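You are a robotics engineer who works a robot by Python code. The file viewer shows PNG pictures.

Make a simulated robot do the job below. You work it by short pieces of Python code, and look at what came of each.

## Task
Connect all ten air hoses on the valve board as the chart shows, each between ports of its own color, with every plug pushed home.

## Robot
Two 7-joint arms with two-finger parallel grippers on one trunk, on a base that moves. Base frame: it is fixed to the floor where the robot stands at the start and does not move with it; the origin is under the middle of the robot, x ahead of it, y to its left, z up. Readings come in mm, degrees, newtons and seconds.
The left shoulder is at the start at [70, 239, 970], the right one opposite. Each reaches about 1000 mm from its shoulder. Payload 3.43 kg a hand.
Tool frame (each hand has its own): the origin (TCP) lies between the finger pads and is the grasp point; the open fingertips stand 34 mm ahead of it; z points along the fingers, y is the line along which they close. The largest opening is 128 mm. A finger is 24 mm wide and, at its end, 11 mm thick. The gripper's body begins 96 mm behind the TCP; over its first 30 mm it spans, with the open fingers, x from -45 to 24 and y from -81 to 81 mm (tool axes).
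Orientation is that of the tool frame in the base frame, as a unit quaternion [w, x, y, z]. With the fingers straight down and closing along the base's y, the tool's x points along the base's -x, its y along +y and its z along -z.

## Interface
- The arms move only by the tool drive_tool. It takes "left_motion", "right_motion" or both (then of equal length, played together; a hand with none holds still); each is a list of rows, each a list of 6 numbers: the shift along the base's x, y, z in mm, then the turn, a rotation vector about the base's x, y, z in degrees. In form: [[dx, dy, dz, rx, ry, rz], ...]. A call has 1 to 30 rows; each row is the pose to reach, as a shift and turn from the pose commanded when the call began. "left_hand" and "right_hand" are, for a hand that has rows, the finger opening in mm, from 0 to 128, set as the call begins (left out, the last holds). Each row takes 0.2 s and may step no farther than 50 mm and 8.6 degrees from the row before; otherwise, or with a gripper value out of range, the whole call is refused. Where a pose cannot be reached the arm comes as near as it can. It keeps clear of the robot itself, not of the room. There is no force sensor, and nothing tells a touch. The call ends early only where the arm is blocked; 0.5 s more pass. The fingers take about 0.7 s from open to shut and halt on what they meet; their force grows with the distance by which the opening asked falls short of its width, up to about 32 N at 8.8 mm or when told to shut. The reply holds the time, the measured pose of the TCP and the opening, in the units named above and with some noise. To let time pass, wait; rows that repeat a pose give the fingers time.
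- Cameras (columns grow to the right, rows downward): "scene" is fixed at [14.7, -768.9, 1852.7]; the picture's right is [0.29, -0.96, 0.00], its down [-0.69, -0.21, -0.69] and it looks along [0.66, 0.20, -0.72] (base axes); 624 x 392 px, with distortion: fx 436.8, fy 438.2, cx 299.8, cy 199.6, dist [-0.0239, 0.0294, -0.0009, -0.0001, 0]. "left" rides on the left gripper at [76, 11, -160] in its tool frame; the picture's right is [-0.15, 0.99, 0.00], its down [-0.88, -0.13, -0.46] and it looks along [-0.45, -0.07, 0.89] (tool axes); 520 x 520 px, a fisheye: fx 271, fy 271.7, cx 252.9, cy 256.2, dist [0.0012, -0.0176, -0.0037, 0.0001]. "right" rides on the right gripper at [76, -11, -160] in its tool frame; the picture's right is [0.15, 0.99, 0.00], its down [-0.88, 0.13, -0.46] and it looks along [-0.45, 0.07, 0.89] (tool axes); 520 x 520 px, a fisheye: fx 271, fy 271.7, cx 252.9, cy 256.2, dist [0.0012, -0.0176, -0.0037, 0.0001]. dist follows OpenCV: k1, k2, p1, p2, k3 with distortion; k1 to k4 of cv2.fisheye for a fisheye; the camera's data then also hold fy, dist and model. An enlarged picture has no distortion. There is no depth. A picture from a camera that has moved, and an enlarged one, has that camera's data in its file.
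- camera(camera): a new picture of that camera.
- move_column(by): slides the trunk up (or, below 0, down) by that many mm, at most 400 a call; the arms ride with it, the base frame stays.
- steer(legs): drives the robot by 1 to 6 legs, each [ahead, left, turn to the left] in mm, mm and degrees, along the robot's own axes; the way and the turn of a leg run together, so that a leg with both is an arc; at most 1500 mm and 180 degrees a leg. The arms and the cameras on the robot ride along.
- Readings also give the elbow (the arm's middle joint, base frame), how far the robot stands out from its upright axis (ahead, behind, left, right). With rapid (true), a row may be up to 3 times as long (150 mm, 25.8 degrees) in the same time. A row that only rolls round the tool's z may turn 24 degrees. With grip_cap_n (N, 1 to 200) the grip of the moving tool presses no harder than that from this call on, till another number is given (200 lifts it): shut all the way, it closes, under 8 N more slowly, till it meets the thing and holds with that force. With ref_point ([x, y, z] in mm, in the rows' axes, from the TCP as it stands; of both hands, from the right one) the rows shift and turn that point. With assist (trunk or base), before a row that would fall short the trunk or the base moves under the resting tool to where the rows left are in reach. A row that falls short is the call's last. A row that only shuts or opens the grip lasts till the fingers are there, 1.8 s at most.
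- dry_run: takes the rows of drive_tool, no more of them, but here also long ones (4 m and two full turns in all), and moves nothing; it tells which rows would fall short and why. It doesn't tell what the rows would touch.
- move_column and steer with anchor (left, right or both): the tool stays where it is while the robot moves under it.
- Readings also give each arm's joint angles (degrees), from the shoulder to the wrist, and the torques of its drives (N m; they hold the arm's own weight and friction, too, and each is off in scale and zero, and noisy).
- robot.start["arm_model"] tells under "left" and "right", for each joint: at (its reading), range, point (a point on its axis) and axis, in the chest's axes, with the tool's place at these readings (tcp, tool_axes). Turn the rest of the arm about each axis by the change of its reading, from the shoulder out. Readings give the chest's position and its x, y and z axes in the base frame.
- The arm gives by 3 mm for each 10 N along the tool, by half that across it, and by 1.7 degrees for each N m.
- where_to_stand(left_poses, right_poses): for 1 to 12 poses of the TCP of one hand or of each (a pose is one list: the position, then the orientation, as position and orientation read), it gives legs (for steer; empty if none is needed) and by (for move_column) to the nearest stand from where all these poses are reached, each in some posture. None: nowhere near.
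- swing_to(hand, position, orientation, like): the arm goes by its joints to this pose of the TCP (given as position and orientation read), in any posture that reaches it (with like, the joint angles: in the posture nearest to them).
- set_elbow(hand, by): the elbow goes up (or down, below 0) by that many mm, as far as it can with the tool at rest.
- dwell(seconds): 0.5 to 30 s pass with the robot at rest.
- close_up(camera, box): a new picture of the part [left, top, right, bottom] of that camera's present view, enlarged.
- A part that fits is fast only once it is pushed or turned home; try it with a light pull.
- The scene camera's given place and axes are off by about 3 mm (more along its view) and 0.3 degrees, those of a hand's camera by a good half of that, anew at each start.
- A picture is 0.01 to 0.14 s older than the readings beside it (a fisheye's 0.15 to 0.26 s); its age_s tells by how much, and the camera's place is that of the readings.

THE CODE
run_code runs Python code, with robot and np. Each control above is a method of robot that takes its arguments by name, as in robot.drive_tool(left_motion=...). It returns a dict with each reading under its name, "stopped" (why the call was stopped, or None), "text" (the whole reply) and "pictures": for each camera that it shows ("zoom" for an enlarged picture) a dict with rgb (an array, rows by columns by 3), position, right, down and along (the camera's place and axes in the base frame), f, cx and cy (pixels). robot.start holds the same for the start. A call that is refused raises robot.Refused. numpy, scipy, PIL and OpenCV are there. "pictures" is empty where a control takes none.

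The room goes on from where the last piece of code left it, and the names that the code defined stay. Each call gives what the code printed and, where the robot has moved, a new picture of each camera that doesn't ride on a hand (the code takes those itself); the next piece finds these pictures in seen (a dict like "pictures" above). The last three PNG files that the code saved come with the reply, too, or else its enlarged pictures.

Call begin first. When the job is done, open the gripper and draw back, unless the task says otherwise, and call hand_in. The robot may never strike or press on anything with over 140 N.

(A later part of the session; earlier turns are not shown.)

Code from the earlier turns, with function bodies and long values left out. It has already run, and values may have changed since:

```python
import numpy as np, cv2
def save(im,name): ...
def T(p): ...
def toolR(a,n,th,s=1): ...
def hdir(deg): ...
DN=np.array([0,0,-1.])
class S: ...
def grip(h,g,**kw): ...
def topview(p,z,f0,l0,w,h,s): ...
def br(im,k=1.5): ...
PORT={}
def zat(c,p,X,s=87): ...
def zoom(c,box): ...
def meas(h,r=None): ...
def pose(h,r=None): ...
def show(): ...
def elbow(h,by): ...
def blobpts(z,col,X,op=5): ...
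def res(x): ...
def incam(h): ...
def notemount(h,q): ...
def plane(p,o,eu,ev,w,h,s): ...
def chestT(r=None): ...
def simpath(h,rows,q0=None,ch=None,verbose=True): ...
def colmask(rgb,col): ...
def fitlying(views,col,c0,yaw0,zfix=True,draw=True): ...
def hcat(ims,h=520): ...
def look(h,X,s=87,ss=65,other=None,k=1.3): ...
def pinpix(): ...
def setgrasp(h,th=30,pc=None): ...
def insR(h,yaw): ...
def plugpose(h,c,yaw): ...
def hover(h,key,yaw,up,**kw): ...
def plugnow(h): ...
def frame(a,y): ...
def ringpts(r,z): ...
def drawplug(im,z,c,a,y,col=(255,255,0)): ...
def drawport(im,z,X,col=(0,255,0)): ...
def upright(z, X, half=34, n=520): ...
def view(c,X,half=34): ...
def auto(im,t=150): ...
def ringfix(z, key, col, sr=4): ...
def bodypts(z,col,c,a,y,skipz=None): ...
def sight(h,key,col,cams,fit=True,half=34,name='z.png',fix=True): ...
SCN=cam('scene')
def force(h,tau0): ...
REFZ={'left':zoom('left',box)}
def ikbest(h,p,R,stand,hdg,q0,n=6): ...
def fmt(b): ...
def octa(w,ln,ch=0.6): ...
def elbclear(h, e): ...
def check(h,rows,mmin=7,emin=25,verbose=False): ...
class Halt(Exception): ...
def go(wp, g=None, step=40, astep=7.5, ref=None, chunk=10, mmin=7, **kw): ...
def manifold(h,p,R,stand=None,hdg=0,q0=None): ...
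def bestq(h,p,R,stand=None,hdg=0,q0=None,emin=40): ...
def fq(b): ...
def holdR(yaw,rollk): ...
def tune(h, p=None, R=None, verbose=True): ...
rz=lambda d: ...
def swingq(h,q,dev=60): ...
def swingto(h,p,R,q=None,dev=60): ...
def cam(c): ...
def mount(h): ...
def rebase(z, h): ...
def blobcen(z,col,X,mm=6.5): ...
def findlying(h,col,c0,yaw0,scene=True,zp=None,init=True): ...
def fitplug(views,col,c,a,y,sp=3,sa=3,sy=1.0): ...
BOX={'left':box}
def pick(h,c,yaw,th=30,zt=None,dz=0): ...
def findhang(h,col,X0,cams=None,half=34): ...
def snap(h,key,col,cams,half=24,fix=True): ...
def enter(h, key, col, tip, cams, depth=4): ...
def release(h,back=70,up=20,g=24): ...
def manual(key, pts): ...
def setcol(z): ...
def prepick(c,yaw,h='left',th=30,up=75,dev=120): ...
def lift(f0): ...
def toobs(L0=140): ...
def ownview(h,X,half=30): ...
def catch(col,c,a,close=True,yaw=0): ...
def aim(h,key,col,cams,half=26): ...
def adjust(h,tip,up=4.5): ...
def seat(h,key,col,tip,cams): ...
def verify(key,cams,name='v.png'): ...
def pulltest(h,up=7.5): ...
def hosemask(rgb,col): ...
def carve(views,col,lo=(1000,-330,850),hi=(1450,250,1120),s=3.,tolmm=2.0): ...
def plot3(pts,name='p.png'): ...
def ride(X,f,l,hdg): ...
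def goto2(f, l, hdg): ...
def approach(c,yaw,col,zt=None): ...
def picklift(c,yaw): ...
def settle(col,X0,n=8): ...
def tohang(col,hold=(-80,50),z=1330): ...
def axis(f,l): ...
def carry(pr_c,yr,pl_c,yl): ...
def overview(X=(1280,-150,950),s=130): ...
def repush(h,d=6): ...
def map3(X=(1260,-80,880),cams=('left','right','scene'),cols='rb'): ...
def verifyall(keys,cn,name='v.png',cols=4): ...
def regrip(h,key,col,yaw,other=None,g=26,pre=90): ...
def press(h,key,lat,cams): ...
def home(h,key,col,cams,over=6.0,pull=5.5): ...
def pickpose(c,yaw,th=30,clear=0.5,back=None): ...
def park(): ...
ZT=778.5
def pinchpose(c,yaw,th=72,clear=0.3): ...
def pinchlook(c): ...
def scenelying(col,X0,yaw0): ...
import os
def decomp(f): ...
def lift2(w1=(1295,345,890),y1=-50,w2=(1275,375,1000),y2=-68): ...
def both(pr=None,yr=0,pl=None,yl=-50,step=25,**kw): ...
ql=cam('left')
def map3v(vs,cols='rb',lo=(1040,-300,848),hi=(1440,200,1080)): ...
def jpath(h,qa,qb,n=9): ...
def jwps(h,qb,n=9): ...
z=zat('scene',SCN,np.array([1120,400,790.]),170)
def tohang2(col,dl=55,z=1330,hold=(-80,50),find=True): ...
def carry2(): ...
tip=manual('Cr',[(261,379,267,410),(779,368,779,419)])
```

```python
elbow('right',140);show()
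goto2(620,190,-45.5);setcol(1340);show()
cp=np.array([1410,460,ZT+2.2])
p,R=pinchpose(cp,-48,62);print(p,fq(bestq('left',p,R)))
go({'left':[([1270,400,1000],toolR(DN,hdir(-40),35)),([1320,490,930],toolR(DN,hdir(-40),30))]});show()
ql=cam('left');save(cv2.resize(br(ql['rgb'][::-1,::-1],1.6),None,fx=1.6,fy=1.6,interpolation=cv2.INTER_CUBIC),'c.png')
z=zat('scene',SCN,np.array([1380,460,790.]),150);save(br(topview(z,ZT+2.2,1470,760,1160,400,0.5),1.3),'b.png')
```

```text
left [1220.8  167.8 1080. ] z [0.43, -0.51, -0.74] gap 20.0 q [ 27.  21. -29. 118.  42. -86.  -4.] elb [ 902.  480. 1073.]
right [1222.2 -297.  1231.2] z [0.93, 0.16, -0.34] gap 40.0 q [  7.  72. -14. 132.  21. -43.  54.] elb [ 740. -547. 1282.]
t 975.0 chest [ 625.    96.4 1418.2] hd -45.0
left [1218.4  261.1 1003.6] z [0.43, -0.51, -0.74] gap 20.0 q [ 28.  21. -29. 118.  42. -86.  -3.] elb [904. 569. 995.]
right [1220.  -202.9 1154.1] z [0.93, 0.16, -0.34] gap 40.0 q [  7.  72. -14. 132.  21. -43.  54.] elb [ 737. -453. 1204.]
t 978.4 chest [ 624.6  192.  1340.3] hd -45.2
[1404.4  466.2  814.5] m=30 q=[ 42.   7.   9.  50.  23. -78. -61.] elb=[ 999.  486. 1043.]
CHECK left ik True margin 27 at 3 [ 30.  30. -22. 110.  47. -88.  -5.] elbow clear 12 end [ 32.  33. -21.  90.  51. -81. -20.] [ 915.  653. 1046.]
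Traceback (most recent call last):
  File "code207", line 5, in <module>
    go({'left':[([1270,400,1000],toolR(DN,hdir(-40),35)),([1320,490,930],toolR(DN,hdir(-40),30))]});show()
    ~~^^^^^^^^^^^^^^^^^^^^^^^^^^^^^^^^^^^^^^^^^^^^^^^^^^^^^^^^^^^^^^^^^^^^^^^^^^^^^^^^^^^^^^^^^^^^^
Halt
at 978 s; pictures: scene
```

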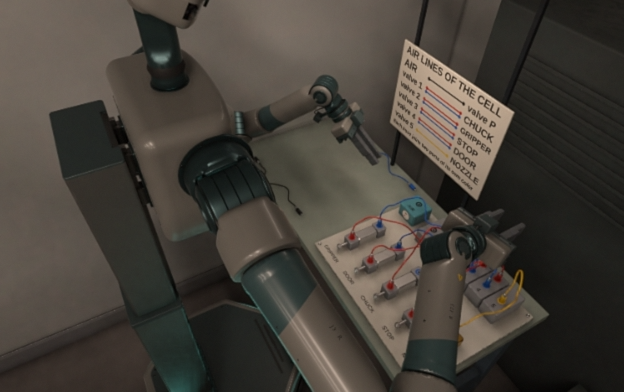

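```python
pt=np.array([1330,495,920.]);Rt=toolR(DN,hdir(-40),32)
M=[m for m in manifold('left',pt,Rt) if m[1][1]<580 and m[2]>15];b=max(M,key=lambda m:m[2]);print(fq(b))
jpath('left',S.r['left_joint angles'],b[0],5)
swingto('left',pt,Rt,b[0],dev=80);show()
ql=cam('left');save(cv2.resize(br(ql['rgb'][::-1,::-1],1.6),None,fx=1.6,fy=1.6,interpolation=cv2.INTER_CUBIC),'c.png')
z=zat('scene',SCN,np.array([1380,460,790.]),150);save(br(topview(z,ZT+2.2,1470,760,1160,400,0.5),1.3),'b.png')
```

```text
m=25 q=[ 29.  19.  -1.  87.  38. -90. -35.] elb=[ 918.  568. 1000.]
[ 28.  21. -29. 118.  42. -86.  -3.] tcp [1219.  264. 1006.] z [ 0.4 -0.5 -0.7] elb [905. 573. 994.] wr [1116.  385. 1180.] dGr 240
[ 28.  21. -22. 111.  41. -87. -11.] tcp [1267.  321.  991.] z [ 0.5 -0.4 -0.8] elb [909. 571. 996.] wr [1158.  426. 1172.] dGr 297
[ 28.  20. -15. 103.  40. -88. -19.] tcp [1302.  382.  972.] z [ 0.5 -0.4 -0.8] elb [913. 570. 998.] wr [1193.  473. 1160.] dGr 354
[ 29.  19.  -8.  95.  39. -89. -27.] tcp [1322.  441.  948.] z [ 0.4 -0.3 -0.8] elb [916. 569. 999.] wr [1218.  524. 1143.] dGr 405
[ 29.  19.  -1.  87.  38. -90. -35.] tcp [1330.  495.  920.] z [ 0.4 -0.3 -0.8] elb [ 918.  568. 1000.] wr [1234.  575. 1120.] dGr 448
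left [1329.9  495.6  921.3] z [0.41, -0.35, -0.85] gap 20.0 q [ 29.  20.  -3.  88.  40. -89. -34.] elb [ 916.  579. 1002.]
right [1219.5 -203.4 1151.8] z [0.93, 0.16, -0.34] gap 40.0 q [  6.  72. -14. 132.  21. -43.  55.] elb [ 735. -449. 1204.]
t 980.1 chest [ 624.5  192.6 1342.1] hd -45.2
at 980 s; pictures: scene, c.png, b.png
```

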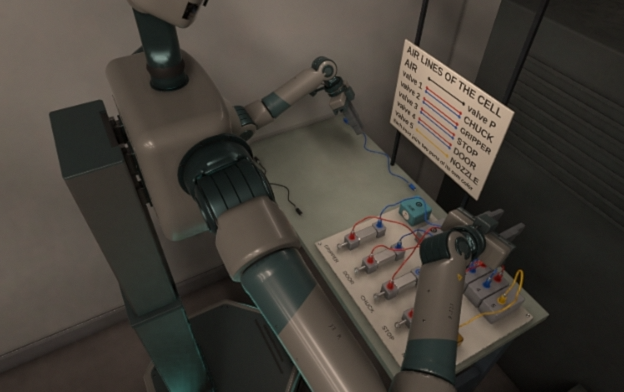

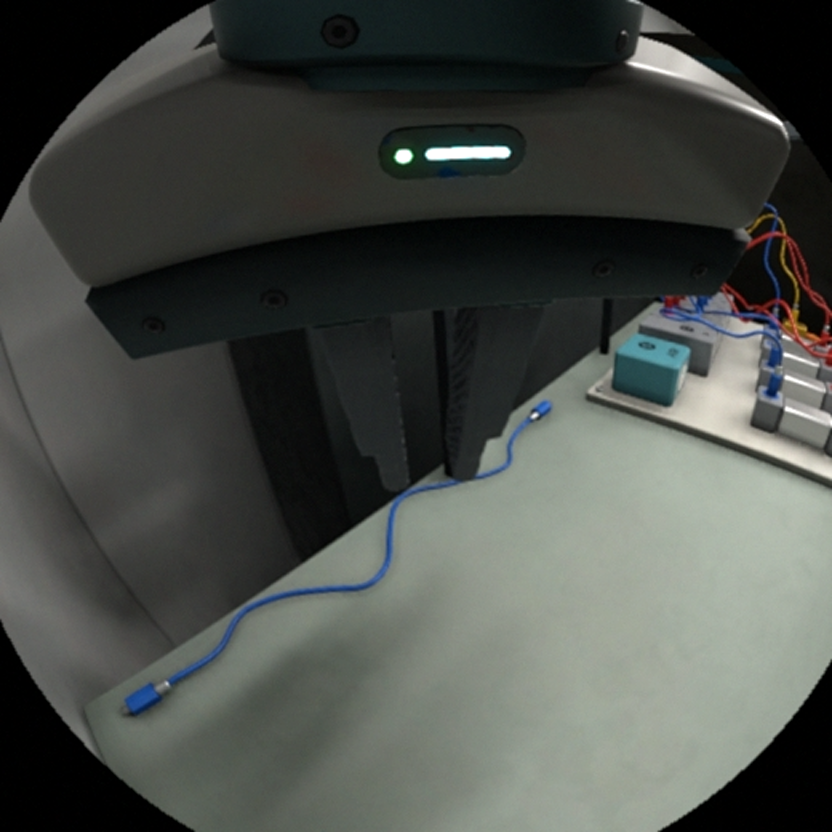

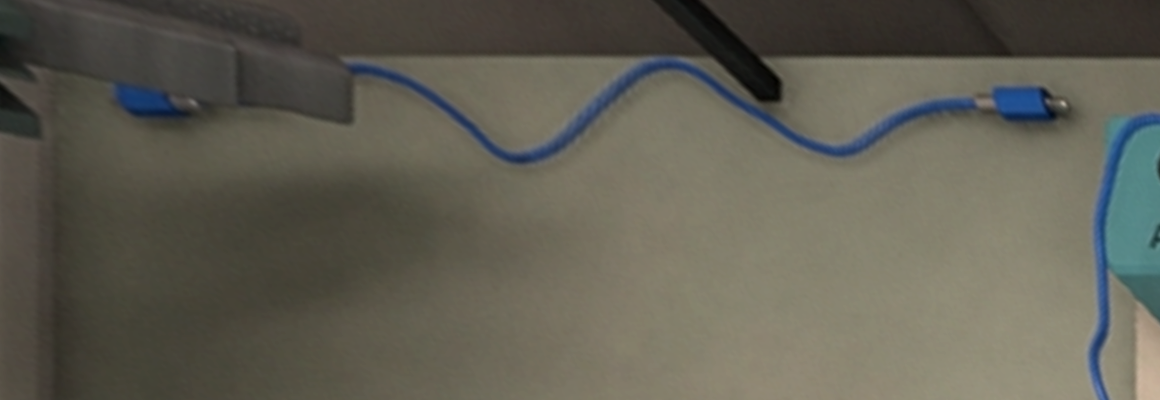

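```python
cp=np.array([1412,467,ZT+2.2]);p,R=pinchpose(cp,-50,62)
go({'left':[(p+[-10,12,45],R),(p+[0,0,18],R)]},g={'left':18},step=25);show()
pinchlook(cp)
```

```text
left [1406.6  473.1  833.5] z [0.3, -0.36, -0.88] gap 18.0 q [ 42.  16. -10.  52.  41. -76. -54.] elb [ 991.  544. 1058.]
right [1220.7 -202.7 1152. ] z [0.93, 0.16, -0.34] gap 40.0 q [  6.  72. -14. 132.  21. -43.  55.] elb [ 735. -449. 1204.]
t 981.9 chest [ 624.4  193.  1341.3] hd -45.2
at 982 s; pictures: scene, z.png
```

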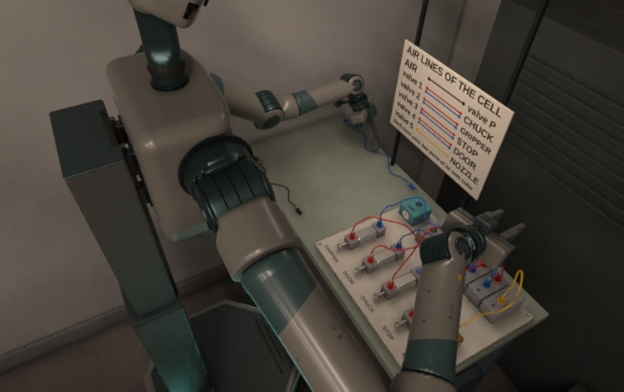

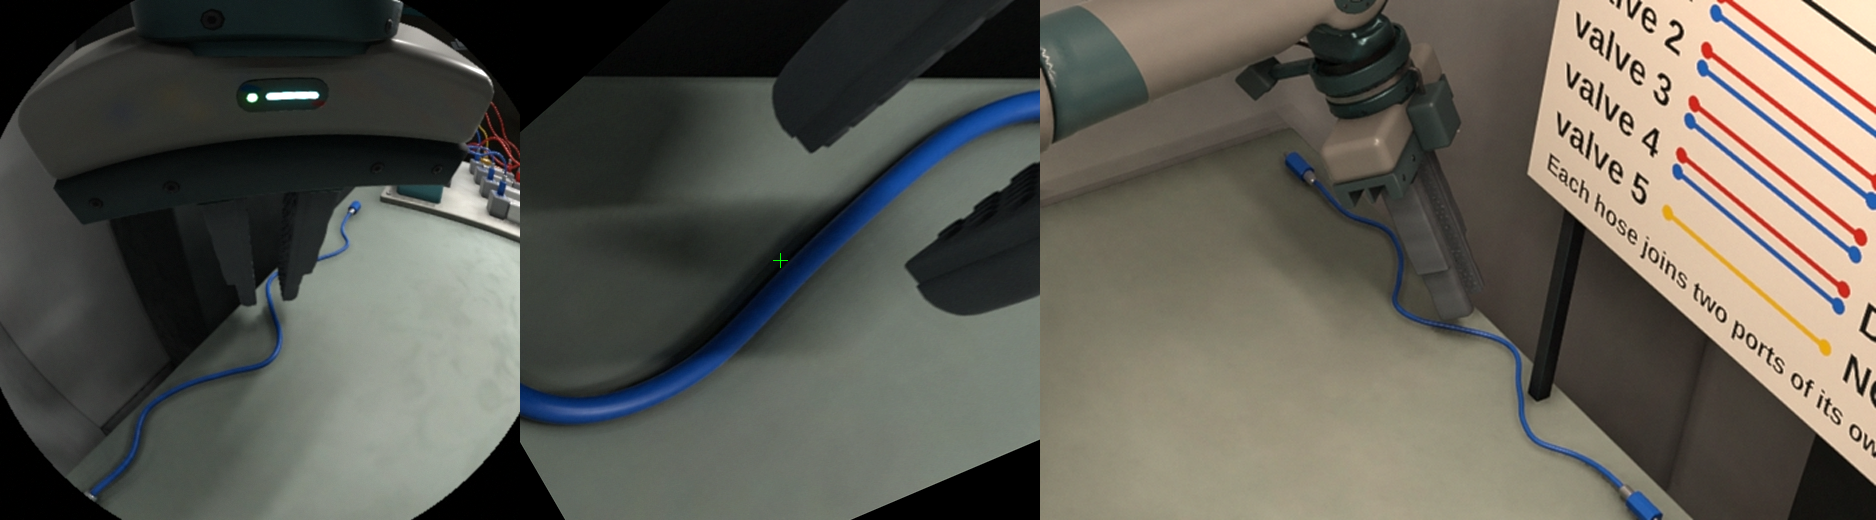

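```python
cp=cp+[-1.3,-1.3,0];p,R=pinchpose(cp,-48,62,clear=-0.3)
go({'left':[(p,R)]},step=6,fz=False);print('meas-cmd',meas('left')[0]-pose('left')[0])
print('gap',grip('left',1.5))
go({'left':[(p+[-6,4,12],R)]},step=6,fz=False);print(S.r['left_finger_gap'])
z=zoom('left',BOX['left']);save(auto(z['rgb'][::-1,::-1].copy()),'g.png')
```

```text
meas-cmd [1.4 0.5 2.3]
gap 2.1
2.1
at 985 s; pictures: scene, g.png
```

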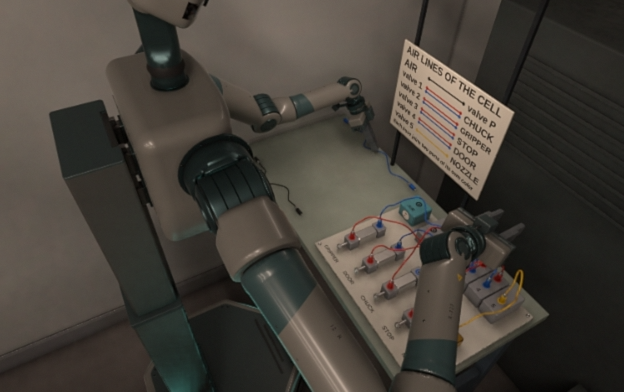

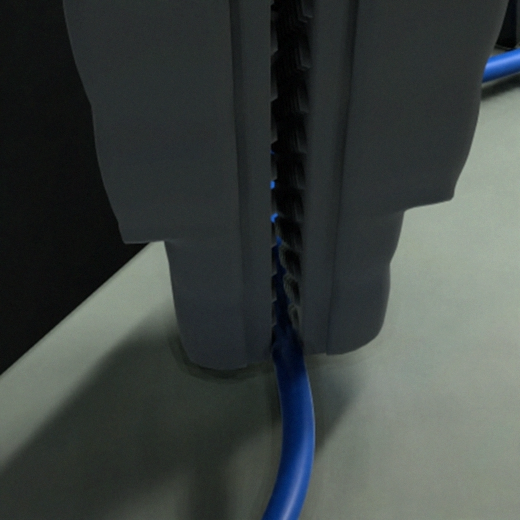

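```python
p0,R0=pose('left')
go({'left':[([1300,455,830],R0)]},step=15)
if T(S.r['left_elbow'])[1]>560: elbow('left',-50)
go({'left':[([1200,450,830],toolR(DN,hdir(-52),28))]},step=15);show()
z=zat('scene',SCN,np.array([1300,420,790.]),170);save(br(topview(z,ZT+2.2,1470,760,1160,760,0.5),1.3),'b.png')
```

```text
left [1199.5  449.4  831. ] z [0.29, -0.37, -0.88] gap 2.0 q [ 12.  21.  -6. 102.  41. -88. -39.] elb [805. 579. 952.]
right [1218.8 -203.7 1152.7] z [0.93, 0.16, -0.34] gap 40.0 q [  7.  72. -14. 132.  21. -43.  54.] elb [ 738. -450. 1203.]
t 988.8 chest [ 623.2  192.4 1339.6] hd -45.2
at 989 s; pictures: scene, b.png
```

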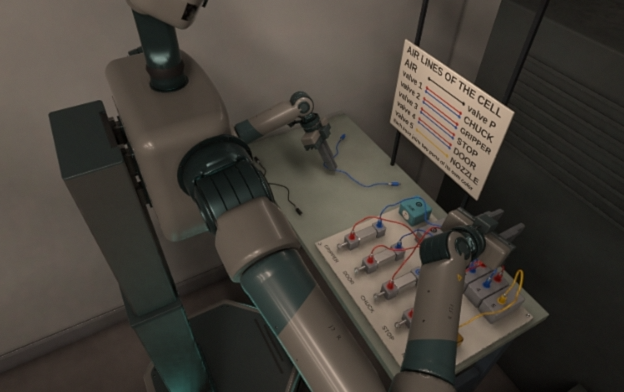

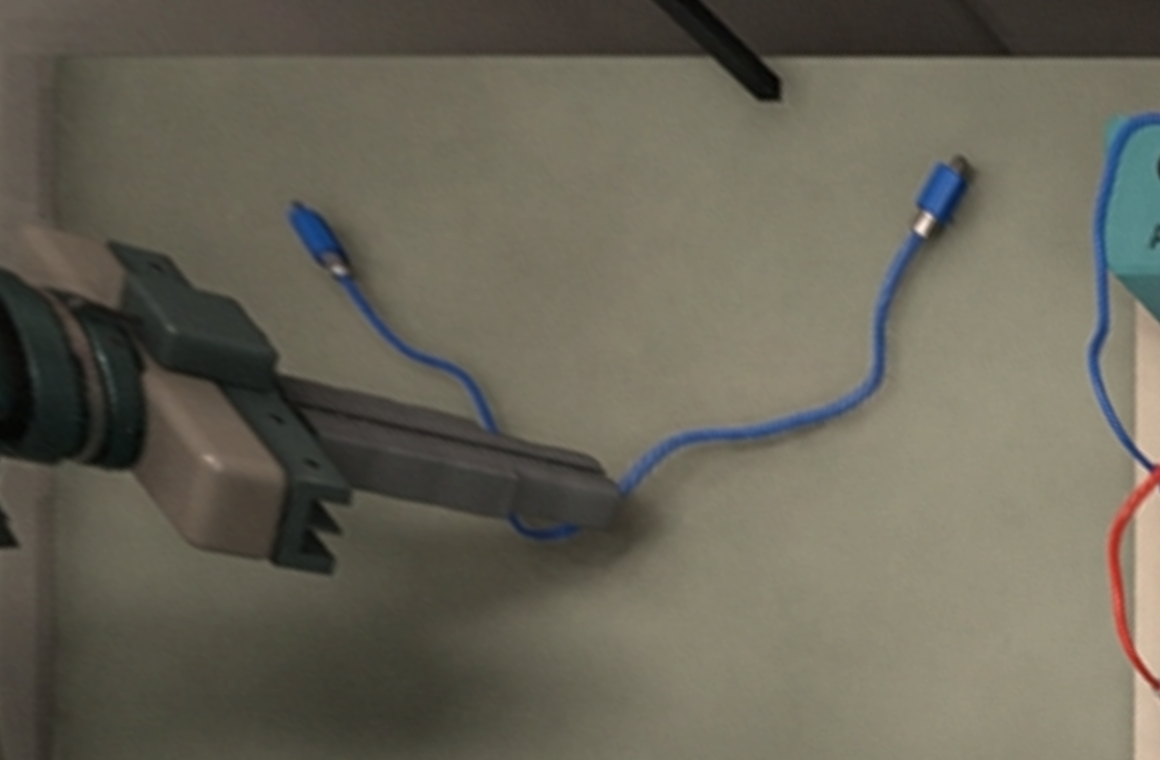

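```python
elbow('left',-40);show()
go({'left':[([1165,520,828],toolR(DN,hdir(-62),24))]},step=15);show()
z=zat('scene',SCN,np.array([1300,420,790.]),170);save(br(topview(z,ZT+2.2,1470,760,1160,760,0.5),1.3),'b.png')
```

```text
left [1199.6  449.5  830.7] z [0.29, -0.37, -0.88] gap 2.0 q [ 12.  11.   5. 101.  33. -96. -48.] elb [806. 521. 938.]
right [1219.1 -203.6 1152.4] z [0.93, 0.16, -0.34] gap 40.0 q [  7.  72. -14. 132.  21. -43.  54.] elb [ 736. -447. 1203.]
t 989.9 chest [ 623.6  192.  1340.1] hd -45.2
left [1163.8  518.3  828.9] z [0.19, -0.36, -0.91] gap 2.0 q [  10.   19.    7.  100.   41. -100.  -59.] elb [795. 579. 951.]
right [1219.  -203.4 1152.6] z [0.93, 0.16, -0.34] gap 40.0 q [  7.  72. -14. 132.  21. -43.  54.] elb [ 734. -450. 1201.]
t 991.6 chest [ 623.5  192.5 1339.9] hd -45.2
at 992 s; pictures: scene, b.png
```

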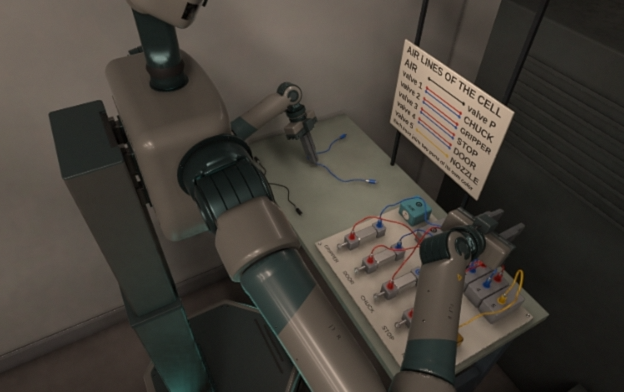

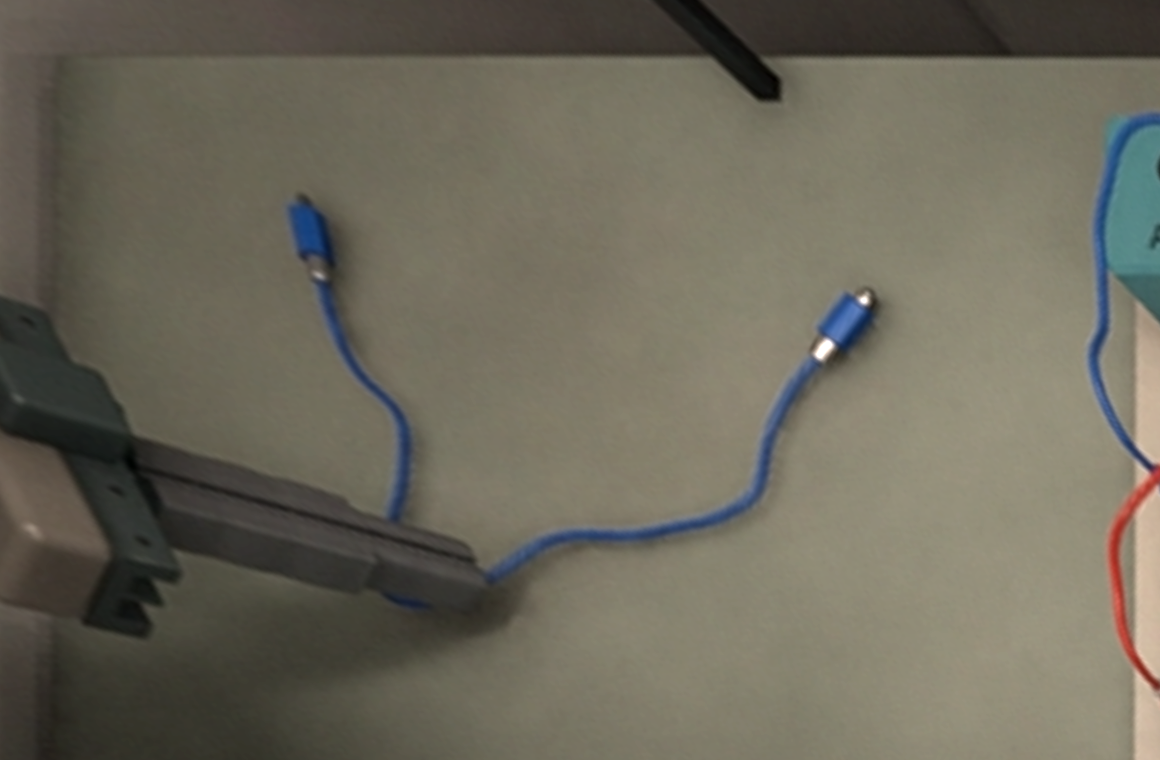

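```python
p,R=pose('left')
go({'left':[(p+[0,0,-10],R)]},step=6,fz=False);grip('left',20)
go({'left':[(p+[5,-5,30],R),([1210,450,960],toolR(DN,hdir(-50),52))]},step=25);show()
c,yaw=scenelying('b',[1307,335],-42)
pp,Rp=pickpose(c,yaw);p1=pp-hdir(yaw)*40+[0,0,150]
b=bestq('left',p1,Rp,q0=[15,3,-1,80,48,-53,125]);print(p1,fq(b),fq(bestq('left',pp,Rp,q0=[15,3,-1,80,48,-53,125])))
jpath('left',S.r['left_joint angles'],b[0],5)
```

```text
left [1209.5  451.9  961.5] z [0.5, -0.6, -0.62] gap 20.0 q [ 11.  12.  16. 112.  54. -94. -46.] elb [801. 526. 938.]
right [1219.3 -204.1 1152.3] z [0.93, 0.16, -0.34] gap 40.0 q [  7.  72. -14. 132.  21. -43.  54.] elb [ 734. -450. 1201.]
t 995.2 chest [ 623.7  191.6 1339.6] hd -45.2
[1304.8  332.6  785.5] -38.73794844982865
[1252.9  374.3  956.4] m=26 q=[  9.   3.   9. 112.  42. -76. 140.] elb=[794. 457. 923.] m=25 q=[  9.   2.   4.  87.  48. -55. 124.] elb=[788. 451. 921.]
[ 11.  12.  16. 112.  54. -94. -46.] tcp [1208.  453.  962.] z [ 0.5 -0.6 -0.6] elb [806. 526. 936.] wr [1089.  595. 1107.] dGr 364
[ 11.   9.  14. 112.  51. -90.   1.] tcp [1221.  433.  958.] z [ 0.6 -0.6 -0.6] elb [803. 509. 932.] wr [1091.  572. 1097.] dGr 350
[ 10.   7.  13. 112.  48. -85.  47.] tcp [1232.  413.  955.] z [ 0.6 -0.6 -0.6] elb [800. 492. 928.] wr [1093.  549. 1089.] dGr 337
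[ 10.   5.  11. 112.  45. -81.  94.] tcp [1243.  394.  955.] z [ 0.6 -0.6 -0.5] elb [797. 475. 925.] wr [1093.  526. 1081.] dGr 325
[  9.   3.   9. 112.  42. -76. 140.] tcp [1253.  374.  956.] z [ 0.7 -0.5 -0.5] elb [794. 457. 923.] wr [1093.  502. 1074.] dGr 315
at 995 s; pictures: scene, v.png
```

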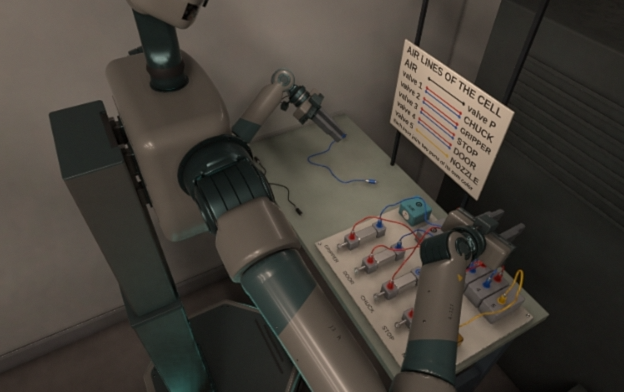

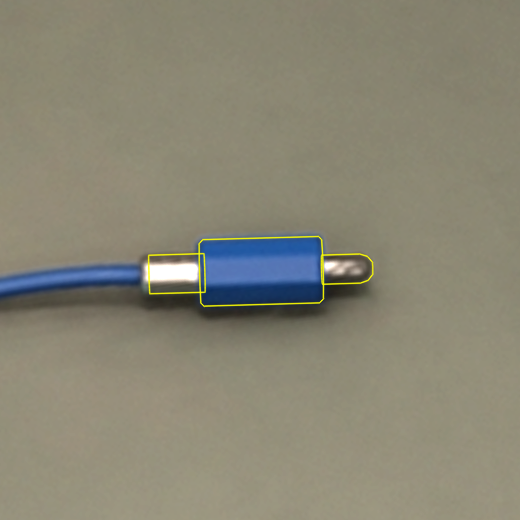

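```python
swingto('left',p1,Rp,b[0],dev=120);grip('left',24)
go({'left':[(pp-hdir(yaw)*15+[0,0,40],Rp)]});show()
c,yaw=findlying('left','b',c,yaw)
```

```text
left [1268.   361.   844.1] z [0.67, -0.54, -0.5] gap 24.0 q [  7.   0.   9.  96.  45. -63. 126.] elb [775. 439. 922.]
right [1219.2 -203.9 1152.4] z [0.92, 0.16, -0.34] gap 40.0 q [  7.  72. -14. 132.  21. -43.  54.] elb [ 735. -447. 1202.]
t 1002.0 chest [ 623.6  191.4 1340. ] hd -45.2
plug [1308.1  328.8  785.5] -38.3
at 1002 s; pictures: scene, z.png
```

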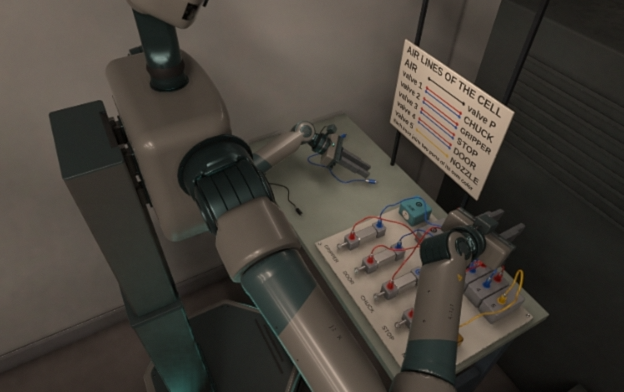

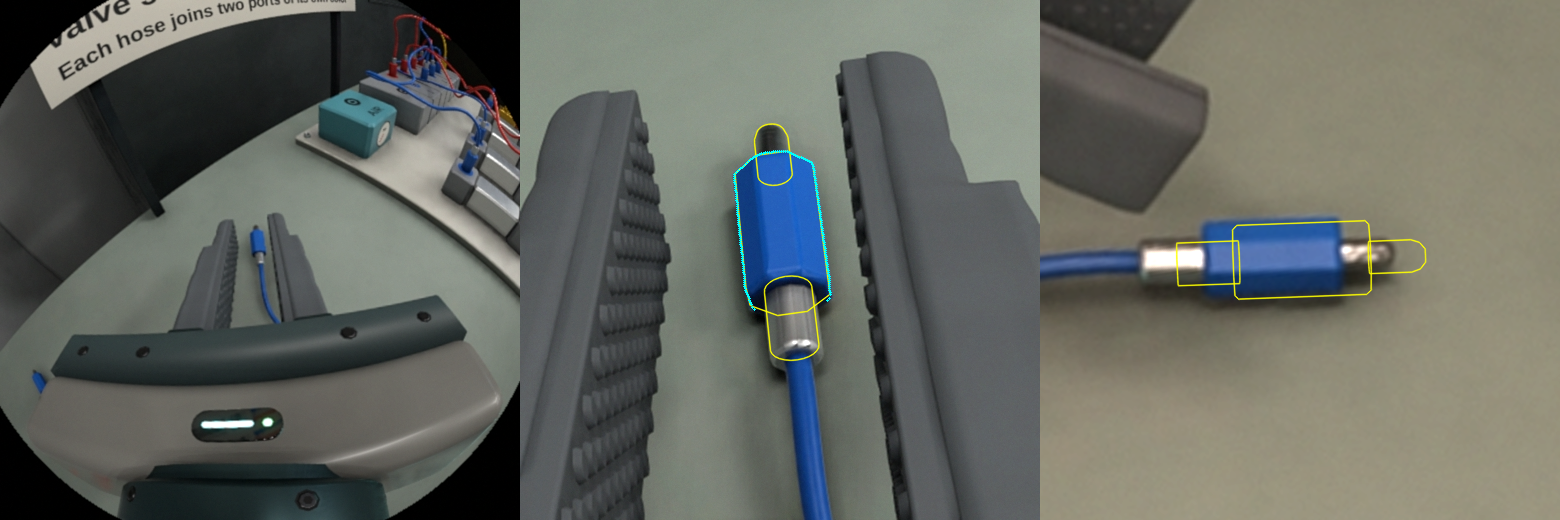

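```python
print(meas('left')[0]-pose('left')[0])
c1=c-hdir(yaw)*3;pp,Rp=pickpose(c1,yaw)
go({'left':[(pp+[0,0,18],Rp)]},step=12,fz=False);print(meas('left')[0]-pose('left')[0])
c,yaw=findlying('left','b',c1,yaw)
```

```text
[-2.9  1.6 -1.5]
[-0.6  2.3 -1.7]
plug [1304.8  330.5  785.5] -38.0
at 1003 s; pictures: scene, z.png
```

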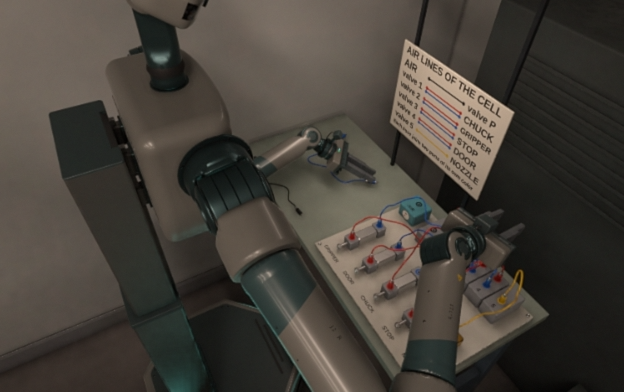

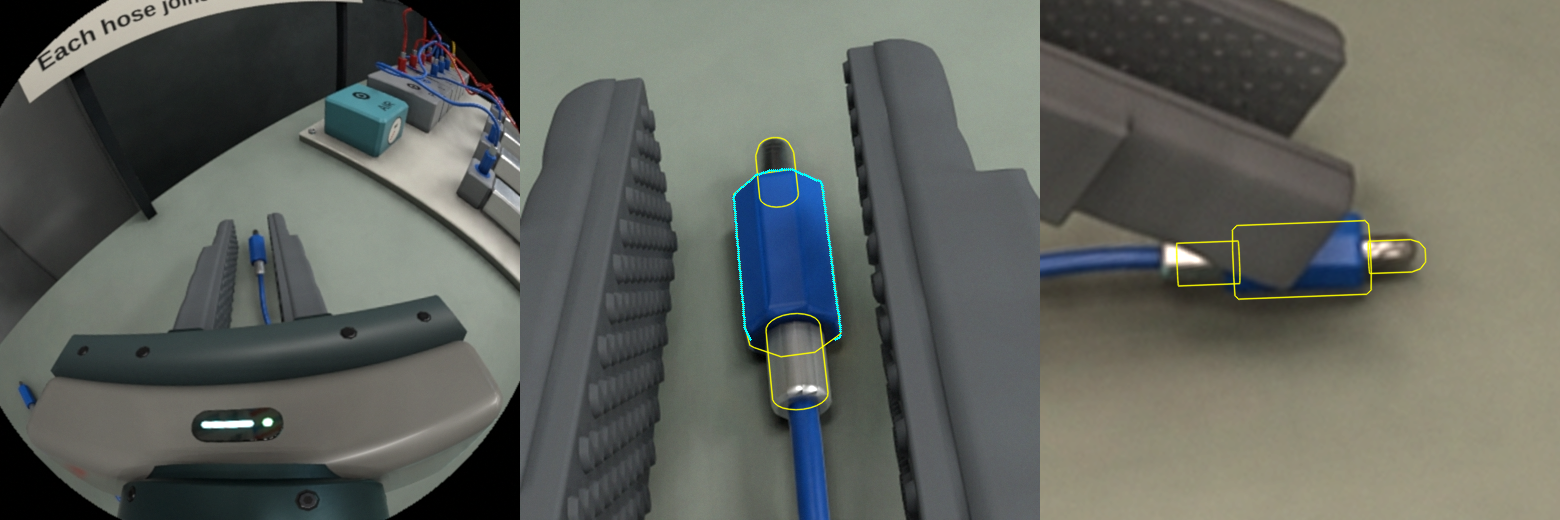

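```python
z1=pick('left',c-hdir(yaw)*1.0,yaw)
save(hcat([auto(REFZ['left']['rgb']),auto(z1['rgb'])],400),'g.png')
assert 11<S.r['left_finger_gap']<13
lift2(w1=(1275,365,890),y1=-50,w2=(1265,380,1000),y2=-68)
```

```text
gap 11.6 pc [-4.3 -0.  33.3]
left [1285.4  310.3 1329.2] z [0.7, -0.67, -0.25] gap 11.6 q [ 31.  12.  -3. 123.  50. -78. 105.] elb [ 938.  521. 1105.]
right [1219.1 -203.1 1259.8] z [0.92, 0.16, -0.34] gap 40.0 q [  6.  72. -14. 132.  21. -43.  54.] elb [ 737. -450. 1310.]
t 1014.0 chest [ 623.6  192.3 1449.4] hd -45.2
at 1014 s; pictures: scene, g.png, s.png
```

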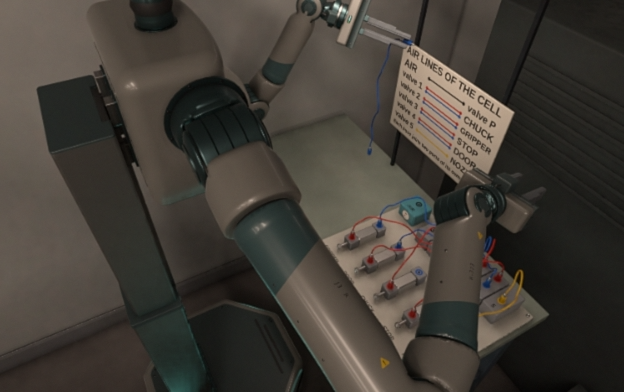

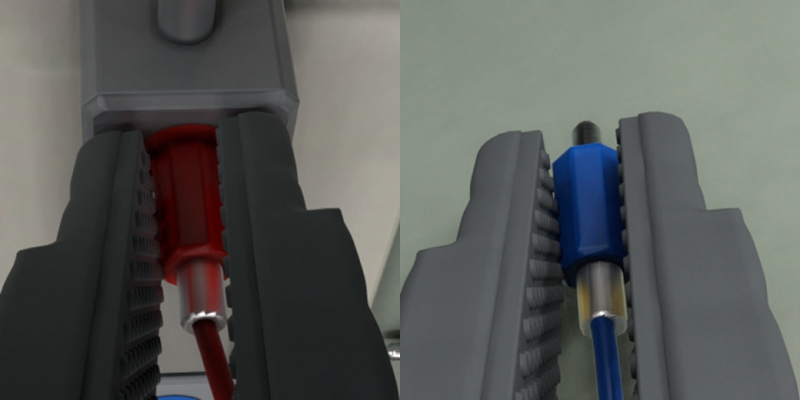

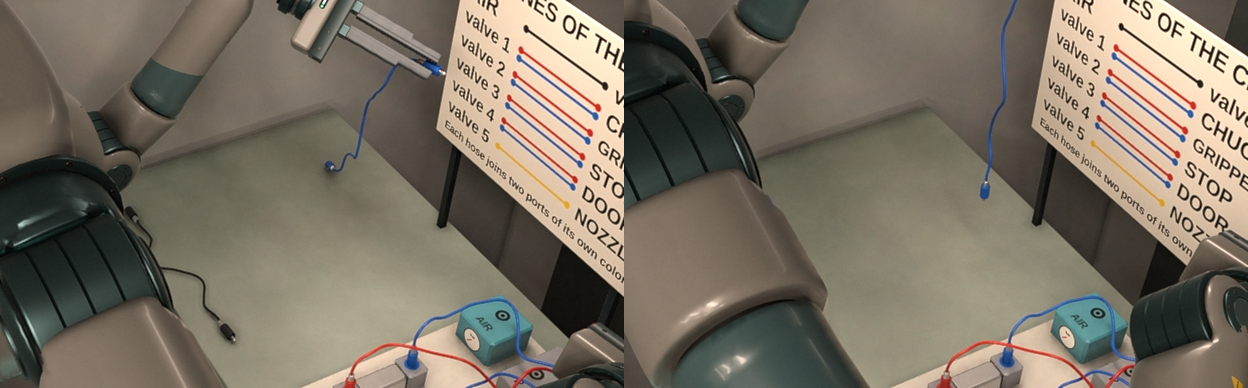

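```python
c,a=tohang2('b');show()
```

```text
[[243.2, 265.5], [243.2, 265.4], [243.4, 265.3]]
tri [1278.5  201.   889.8] [0.91, 0.91]
[1278.5  201.2  893.7] [  2.2   2.1 -57.2]
left [1270.7  153.  1329.4] z [0.53, -0.79, -0.32] gap 11.6 q [ 37.   0. -15. 117.  45. -83. 113.] elb [ 973.  424. 1129.]
right [1191.3  194.8  961.7] z [0.5, -0.0, -0.87] gap 50.2 q [ 36.  13. -67. 103.  10. -93.  68.] elb [ 947. -115. 1115.]
t 1034.8 chest [ 625.6  193.  1450.4] hd -45.2
at 1035 s; pictures: scene, z.png
```

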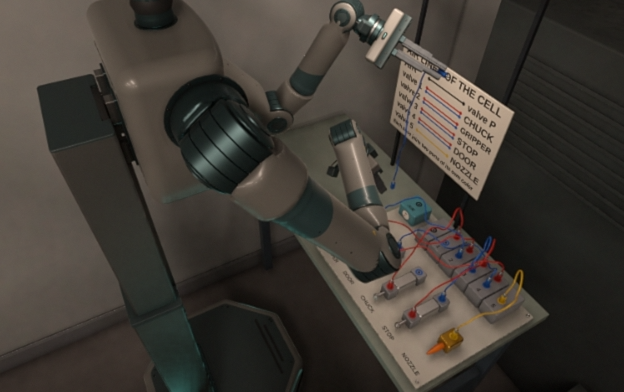

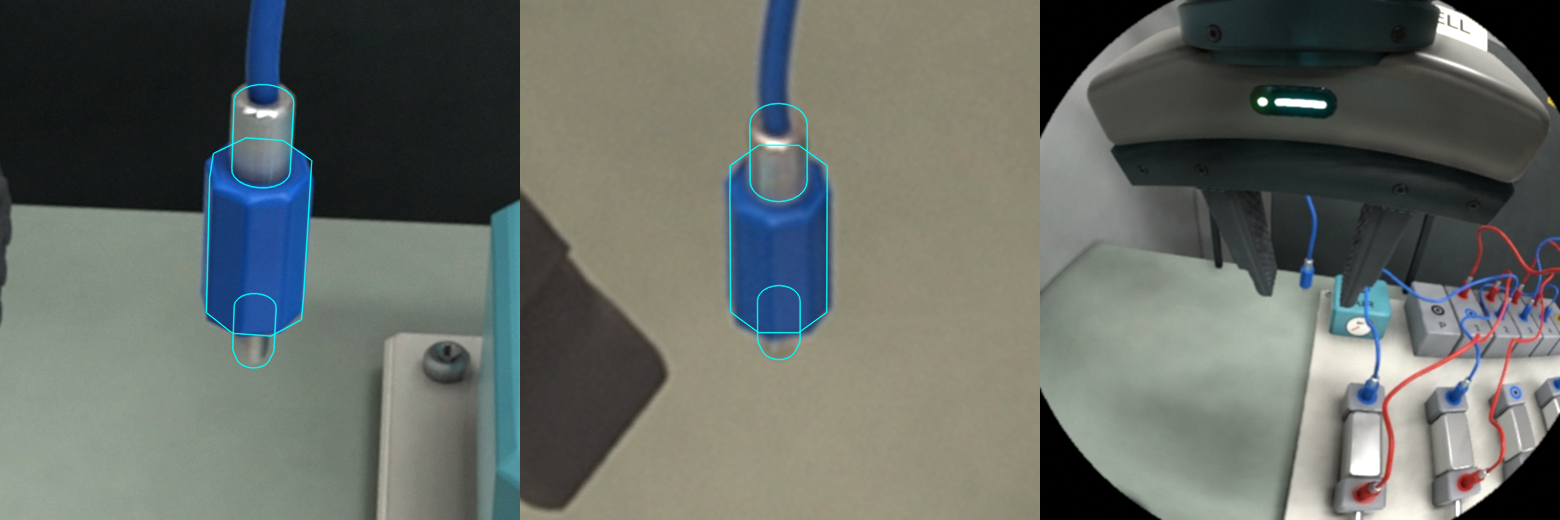

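```python
catch('b',c+[-2.5,0,0.5],axis(3.0,2.3));os.replace('z.png','e.png')
assert 11<S.r['right_finger_gap']<13
carry2()
both([1285,40,1075],0,[1230,260,1095],-55) if False else None
goto2(622,100,-45.5)
X=np.array([1290,-20,890.]);v1=zat('right',cam('right'),X,250)
both([1290,30,1060],0,[1265,240,1075],-45);setcol(1420)
vs=[v1,zat('right',cam('right'),X,250),zat('left',cam('left'),X,200)]
pts=map3v(vs,'rb',lo=(1100,-130,845),hi=(1400,190,1060))
save(hcat([br(v['rgb'][::-1,::-1],1.3) for v in vs]),'s.png');show()
```

```text
shift [0.3 0.1 0.3]
gap 12.3
left [1248.6  253.4 1067.9] z [0.35, -0.35, -0.87] gap 11.6 q [ 38.  34. -39. 112.  51. -85.   5.] elb [ 941.  558. 1145.]
right [1270.7   30.8 1053.4] z [0.5, -0.0, -0.86] gap 12.3 q [ 48.  19. -59. 107.  25. -99.  61.] elb [1005. -256. 1152.]
t 1054.0 chest [ 628.1   99.3 1419.4] hd -45.7
at 1054 s; pictures: scene, e.png, p.png, s.png
```

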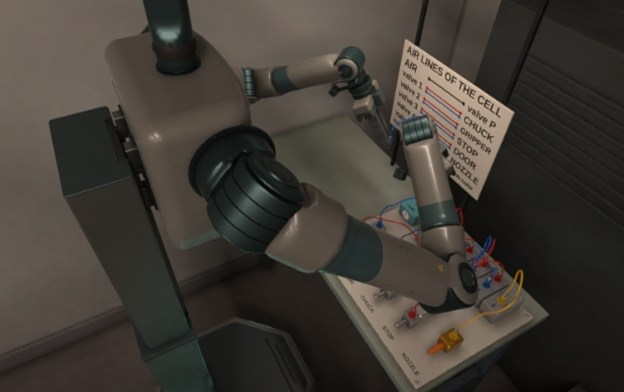

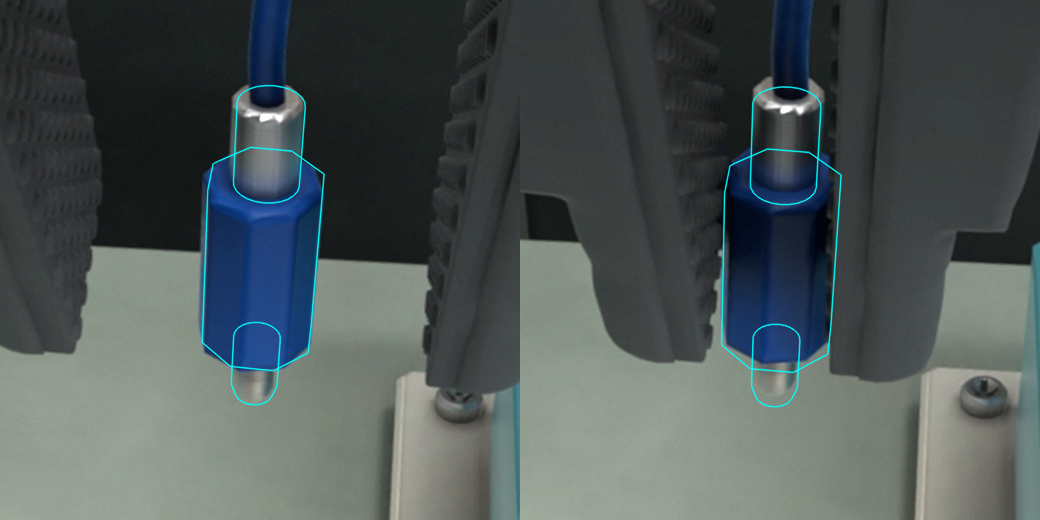

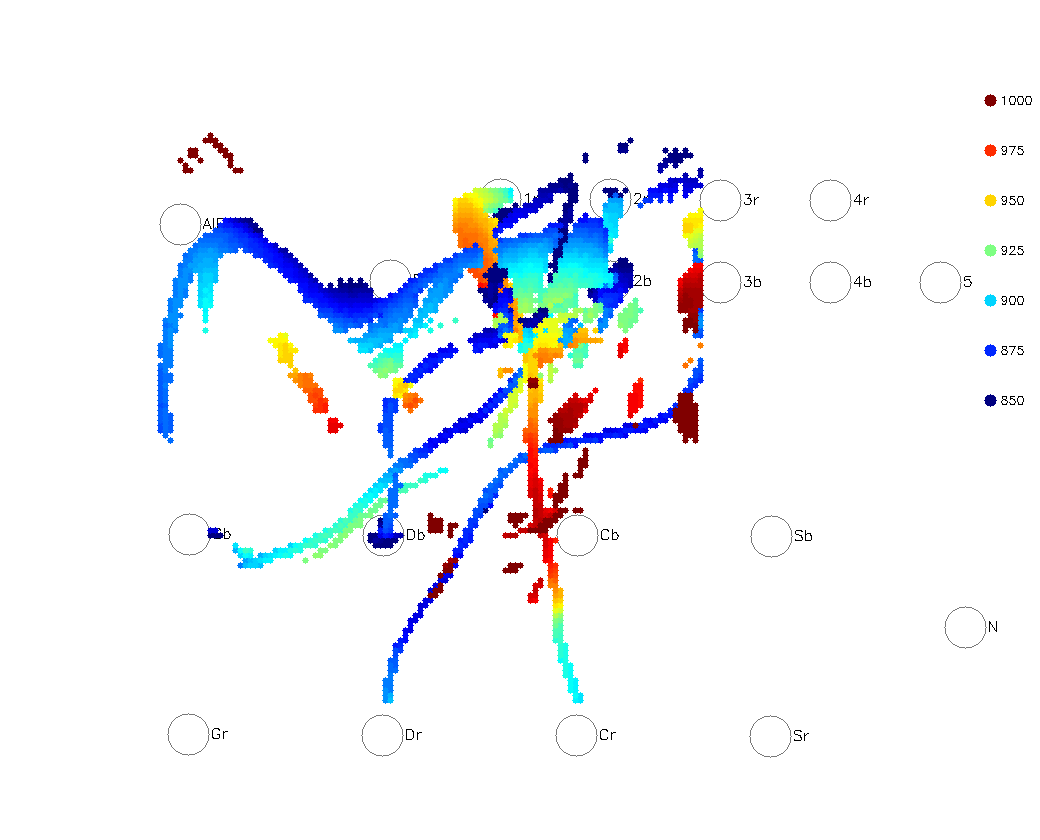

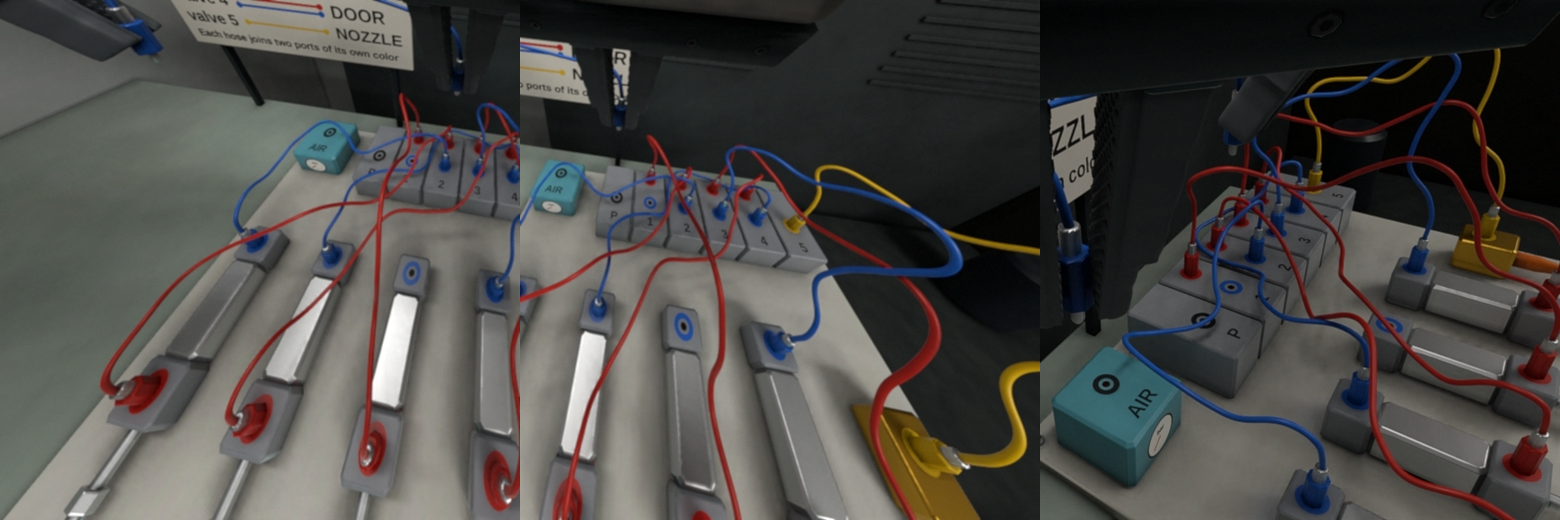

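```python
X=PORT['1b']
both([1285,15,930],0,[1290,215,1020],-45,step=20)
both([1296,-27,918],0,[1295,195,1005],-45,step=12)
both([1303,-28,885],0,step=10)
vs=[view(cn,X+[-8,0,12],45) for cn in ('right','left')]
save(hcat([auto(v['rgb']) for v in vs]),'z.png');overview((1280,-20,900),110);show();S.vs=vs
```

```text
left [1279.8  208.1 1030.2] z [0.35, -0.35, -0.87] gap 11.6 q [ 39.  28. -43. 103.  46. -82.   3.] elb [ 960.  514. 1133.]
right [1286.8  -28.4  913.1] z [0.5, 0.0, -0.87] gap 12.3 q [ 38.  24. -60.  95.  20. -78.  57.] elb [ 954. -293. 1115.]
t 1058.4 chest [ 629.4   99.9 1420.2] hd -45.7
at 1058 s; pictures: scene, z.png, s.png
```

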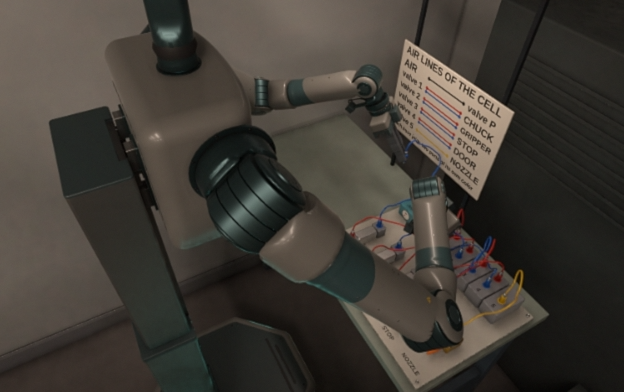

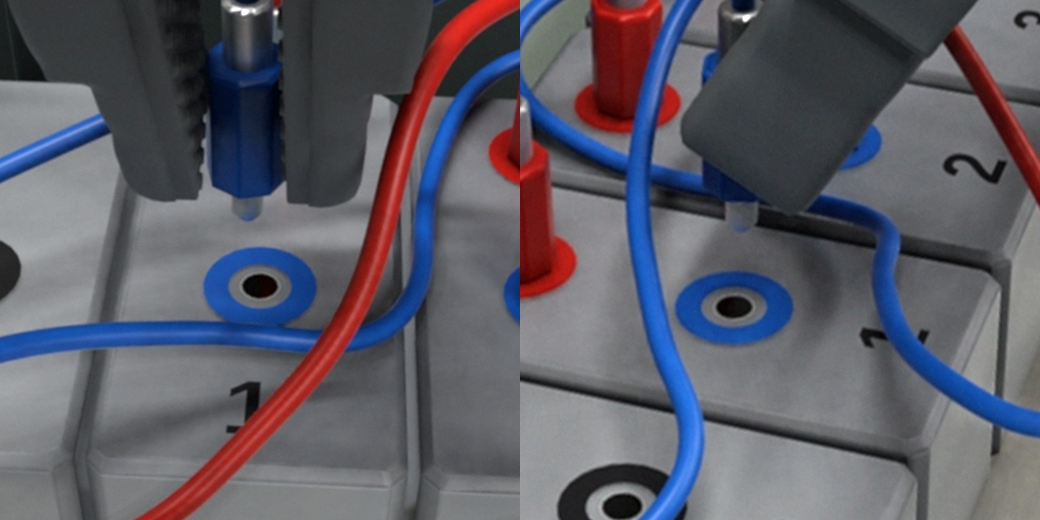

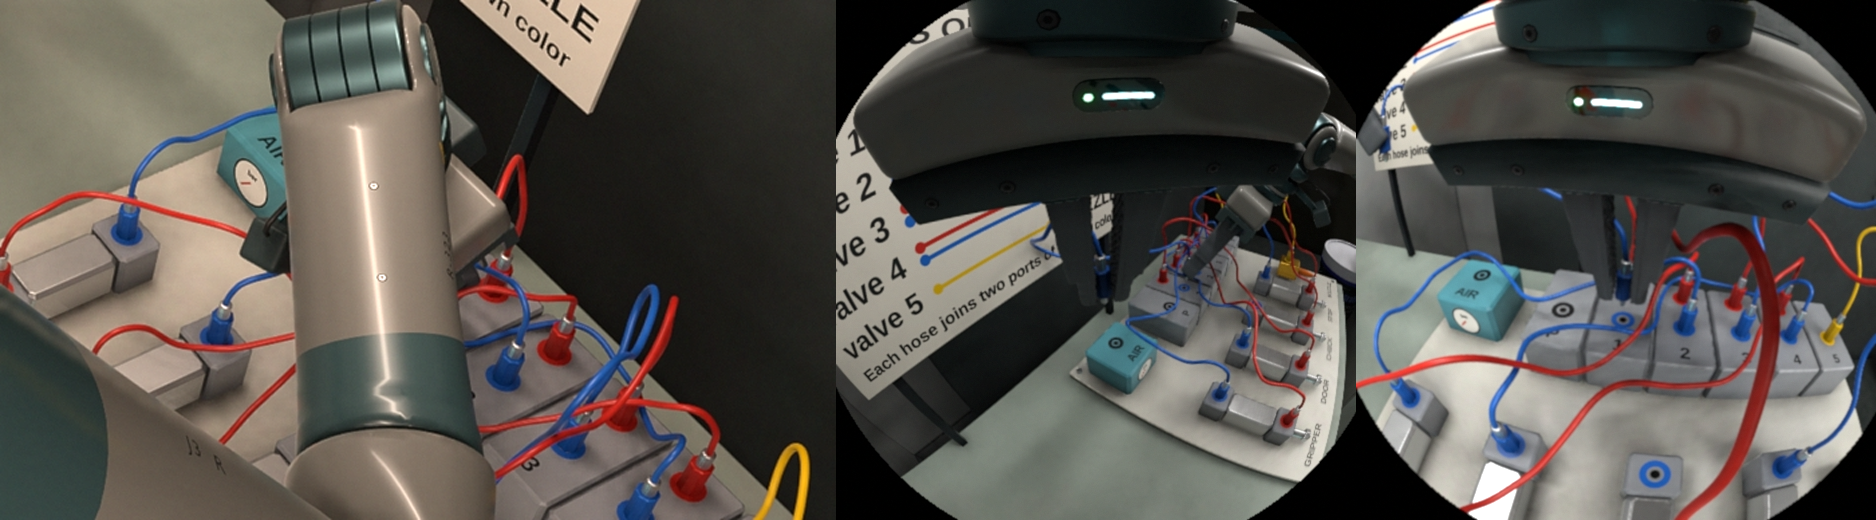

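```python
v2=[ringfix(v,'1b','b')[0] for v in S.vs]
g=carve(v2,'b',lo=(1265,-62,844),hi=(1298,0,880),s=1.0,tolmm=0.1)
for l in range(-60,0,6):
    m=g[np.abs(g[:,1]-l)<1]
    if len(m): print(l,m.mean(0).round(1),m.min(0),m.max(0))
both(X+[-2,-1,22+7],0,step=6)
aim('right','1b','b',['right','left'])
```

```text
-54 [1294.6  -54.   850. ] [1291.  -54.  848.] [1297.  -54.  852.]
-48 [1287.7  -48.   852.7] [1285.  -48.  850.] [1290.  -48.  855.]
-36 [1287.2  -36.   860.7] [1281.  -36.  852.] [1297.  -36.  866.]
-30 [1284.2  -30.   863.1] [1279.  -30.  854.] [1293.  -30.  879.]
-24 [1282.3  -24.   864.7] [1278.  -24.  848.] [1297.  -24.  873.]
-18 [1278.4  -18.   862.4] [1277.  -18.  859.] [1280.  -18.  866.]
-12 [1276.2  -12.   864.4] [1274.  -12.  861.] [1278.  -12.  868.]
-6 [1273.7   -6.   865.9] [1272.   -6.  863.] [1276.   -6.  869.]
right ring 0.58 hole px [263. 396.]
left ring 0.76 hole px [255. 395.]
cmd tip [-1.7 -1.2  7.1]
at 1060 s; pictures: scene, z.png
```

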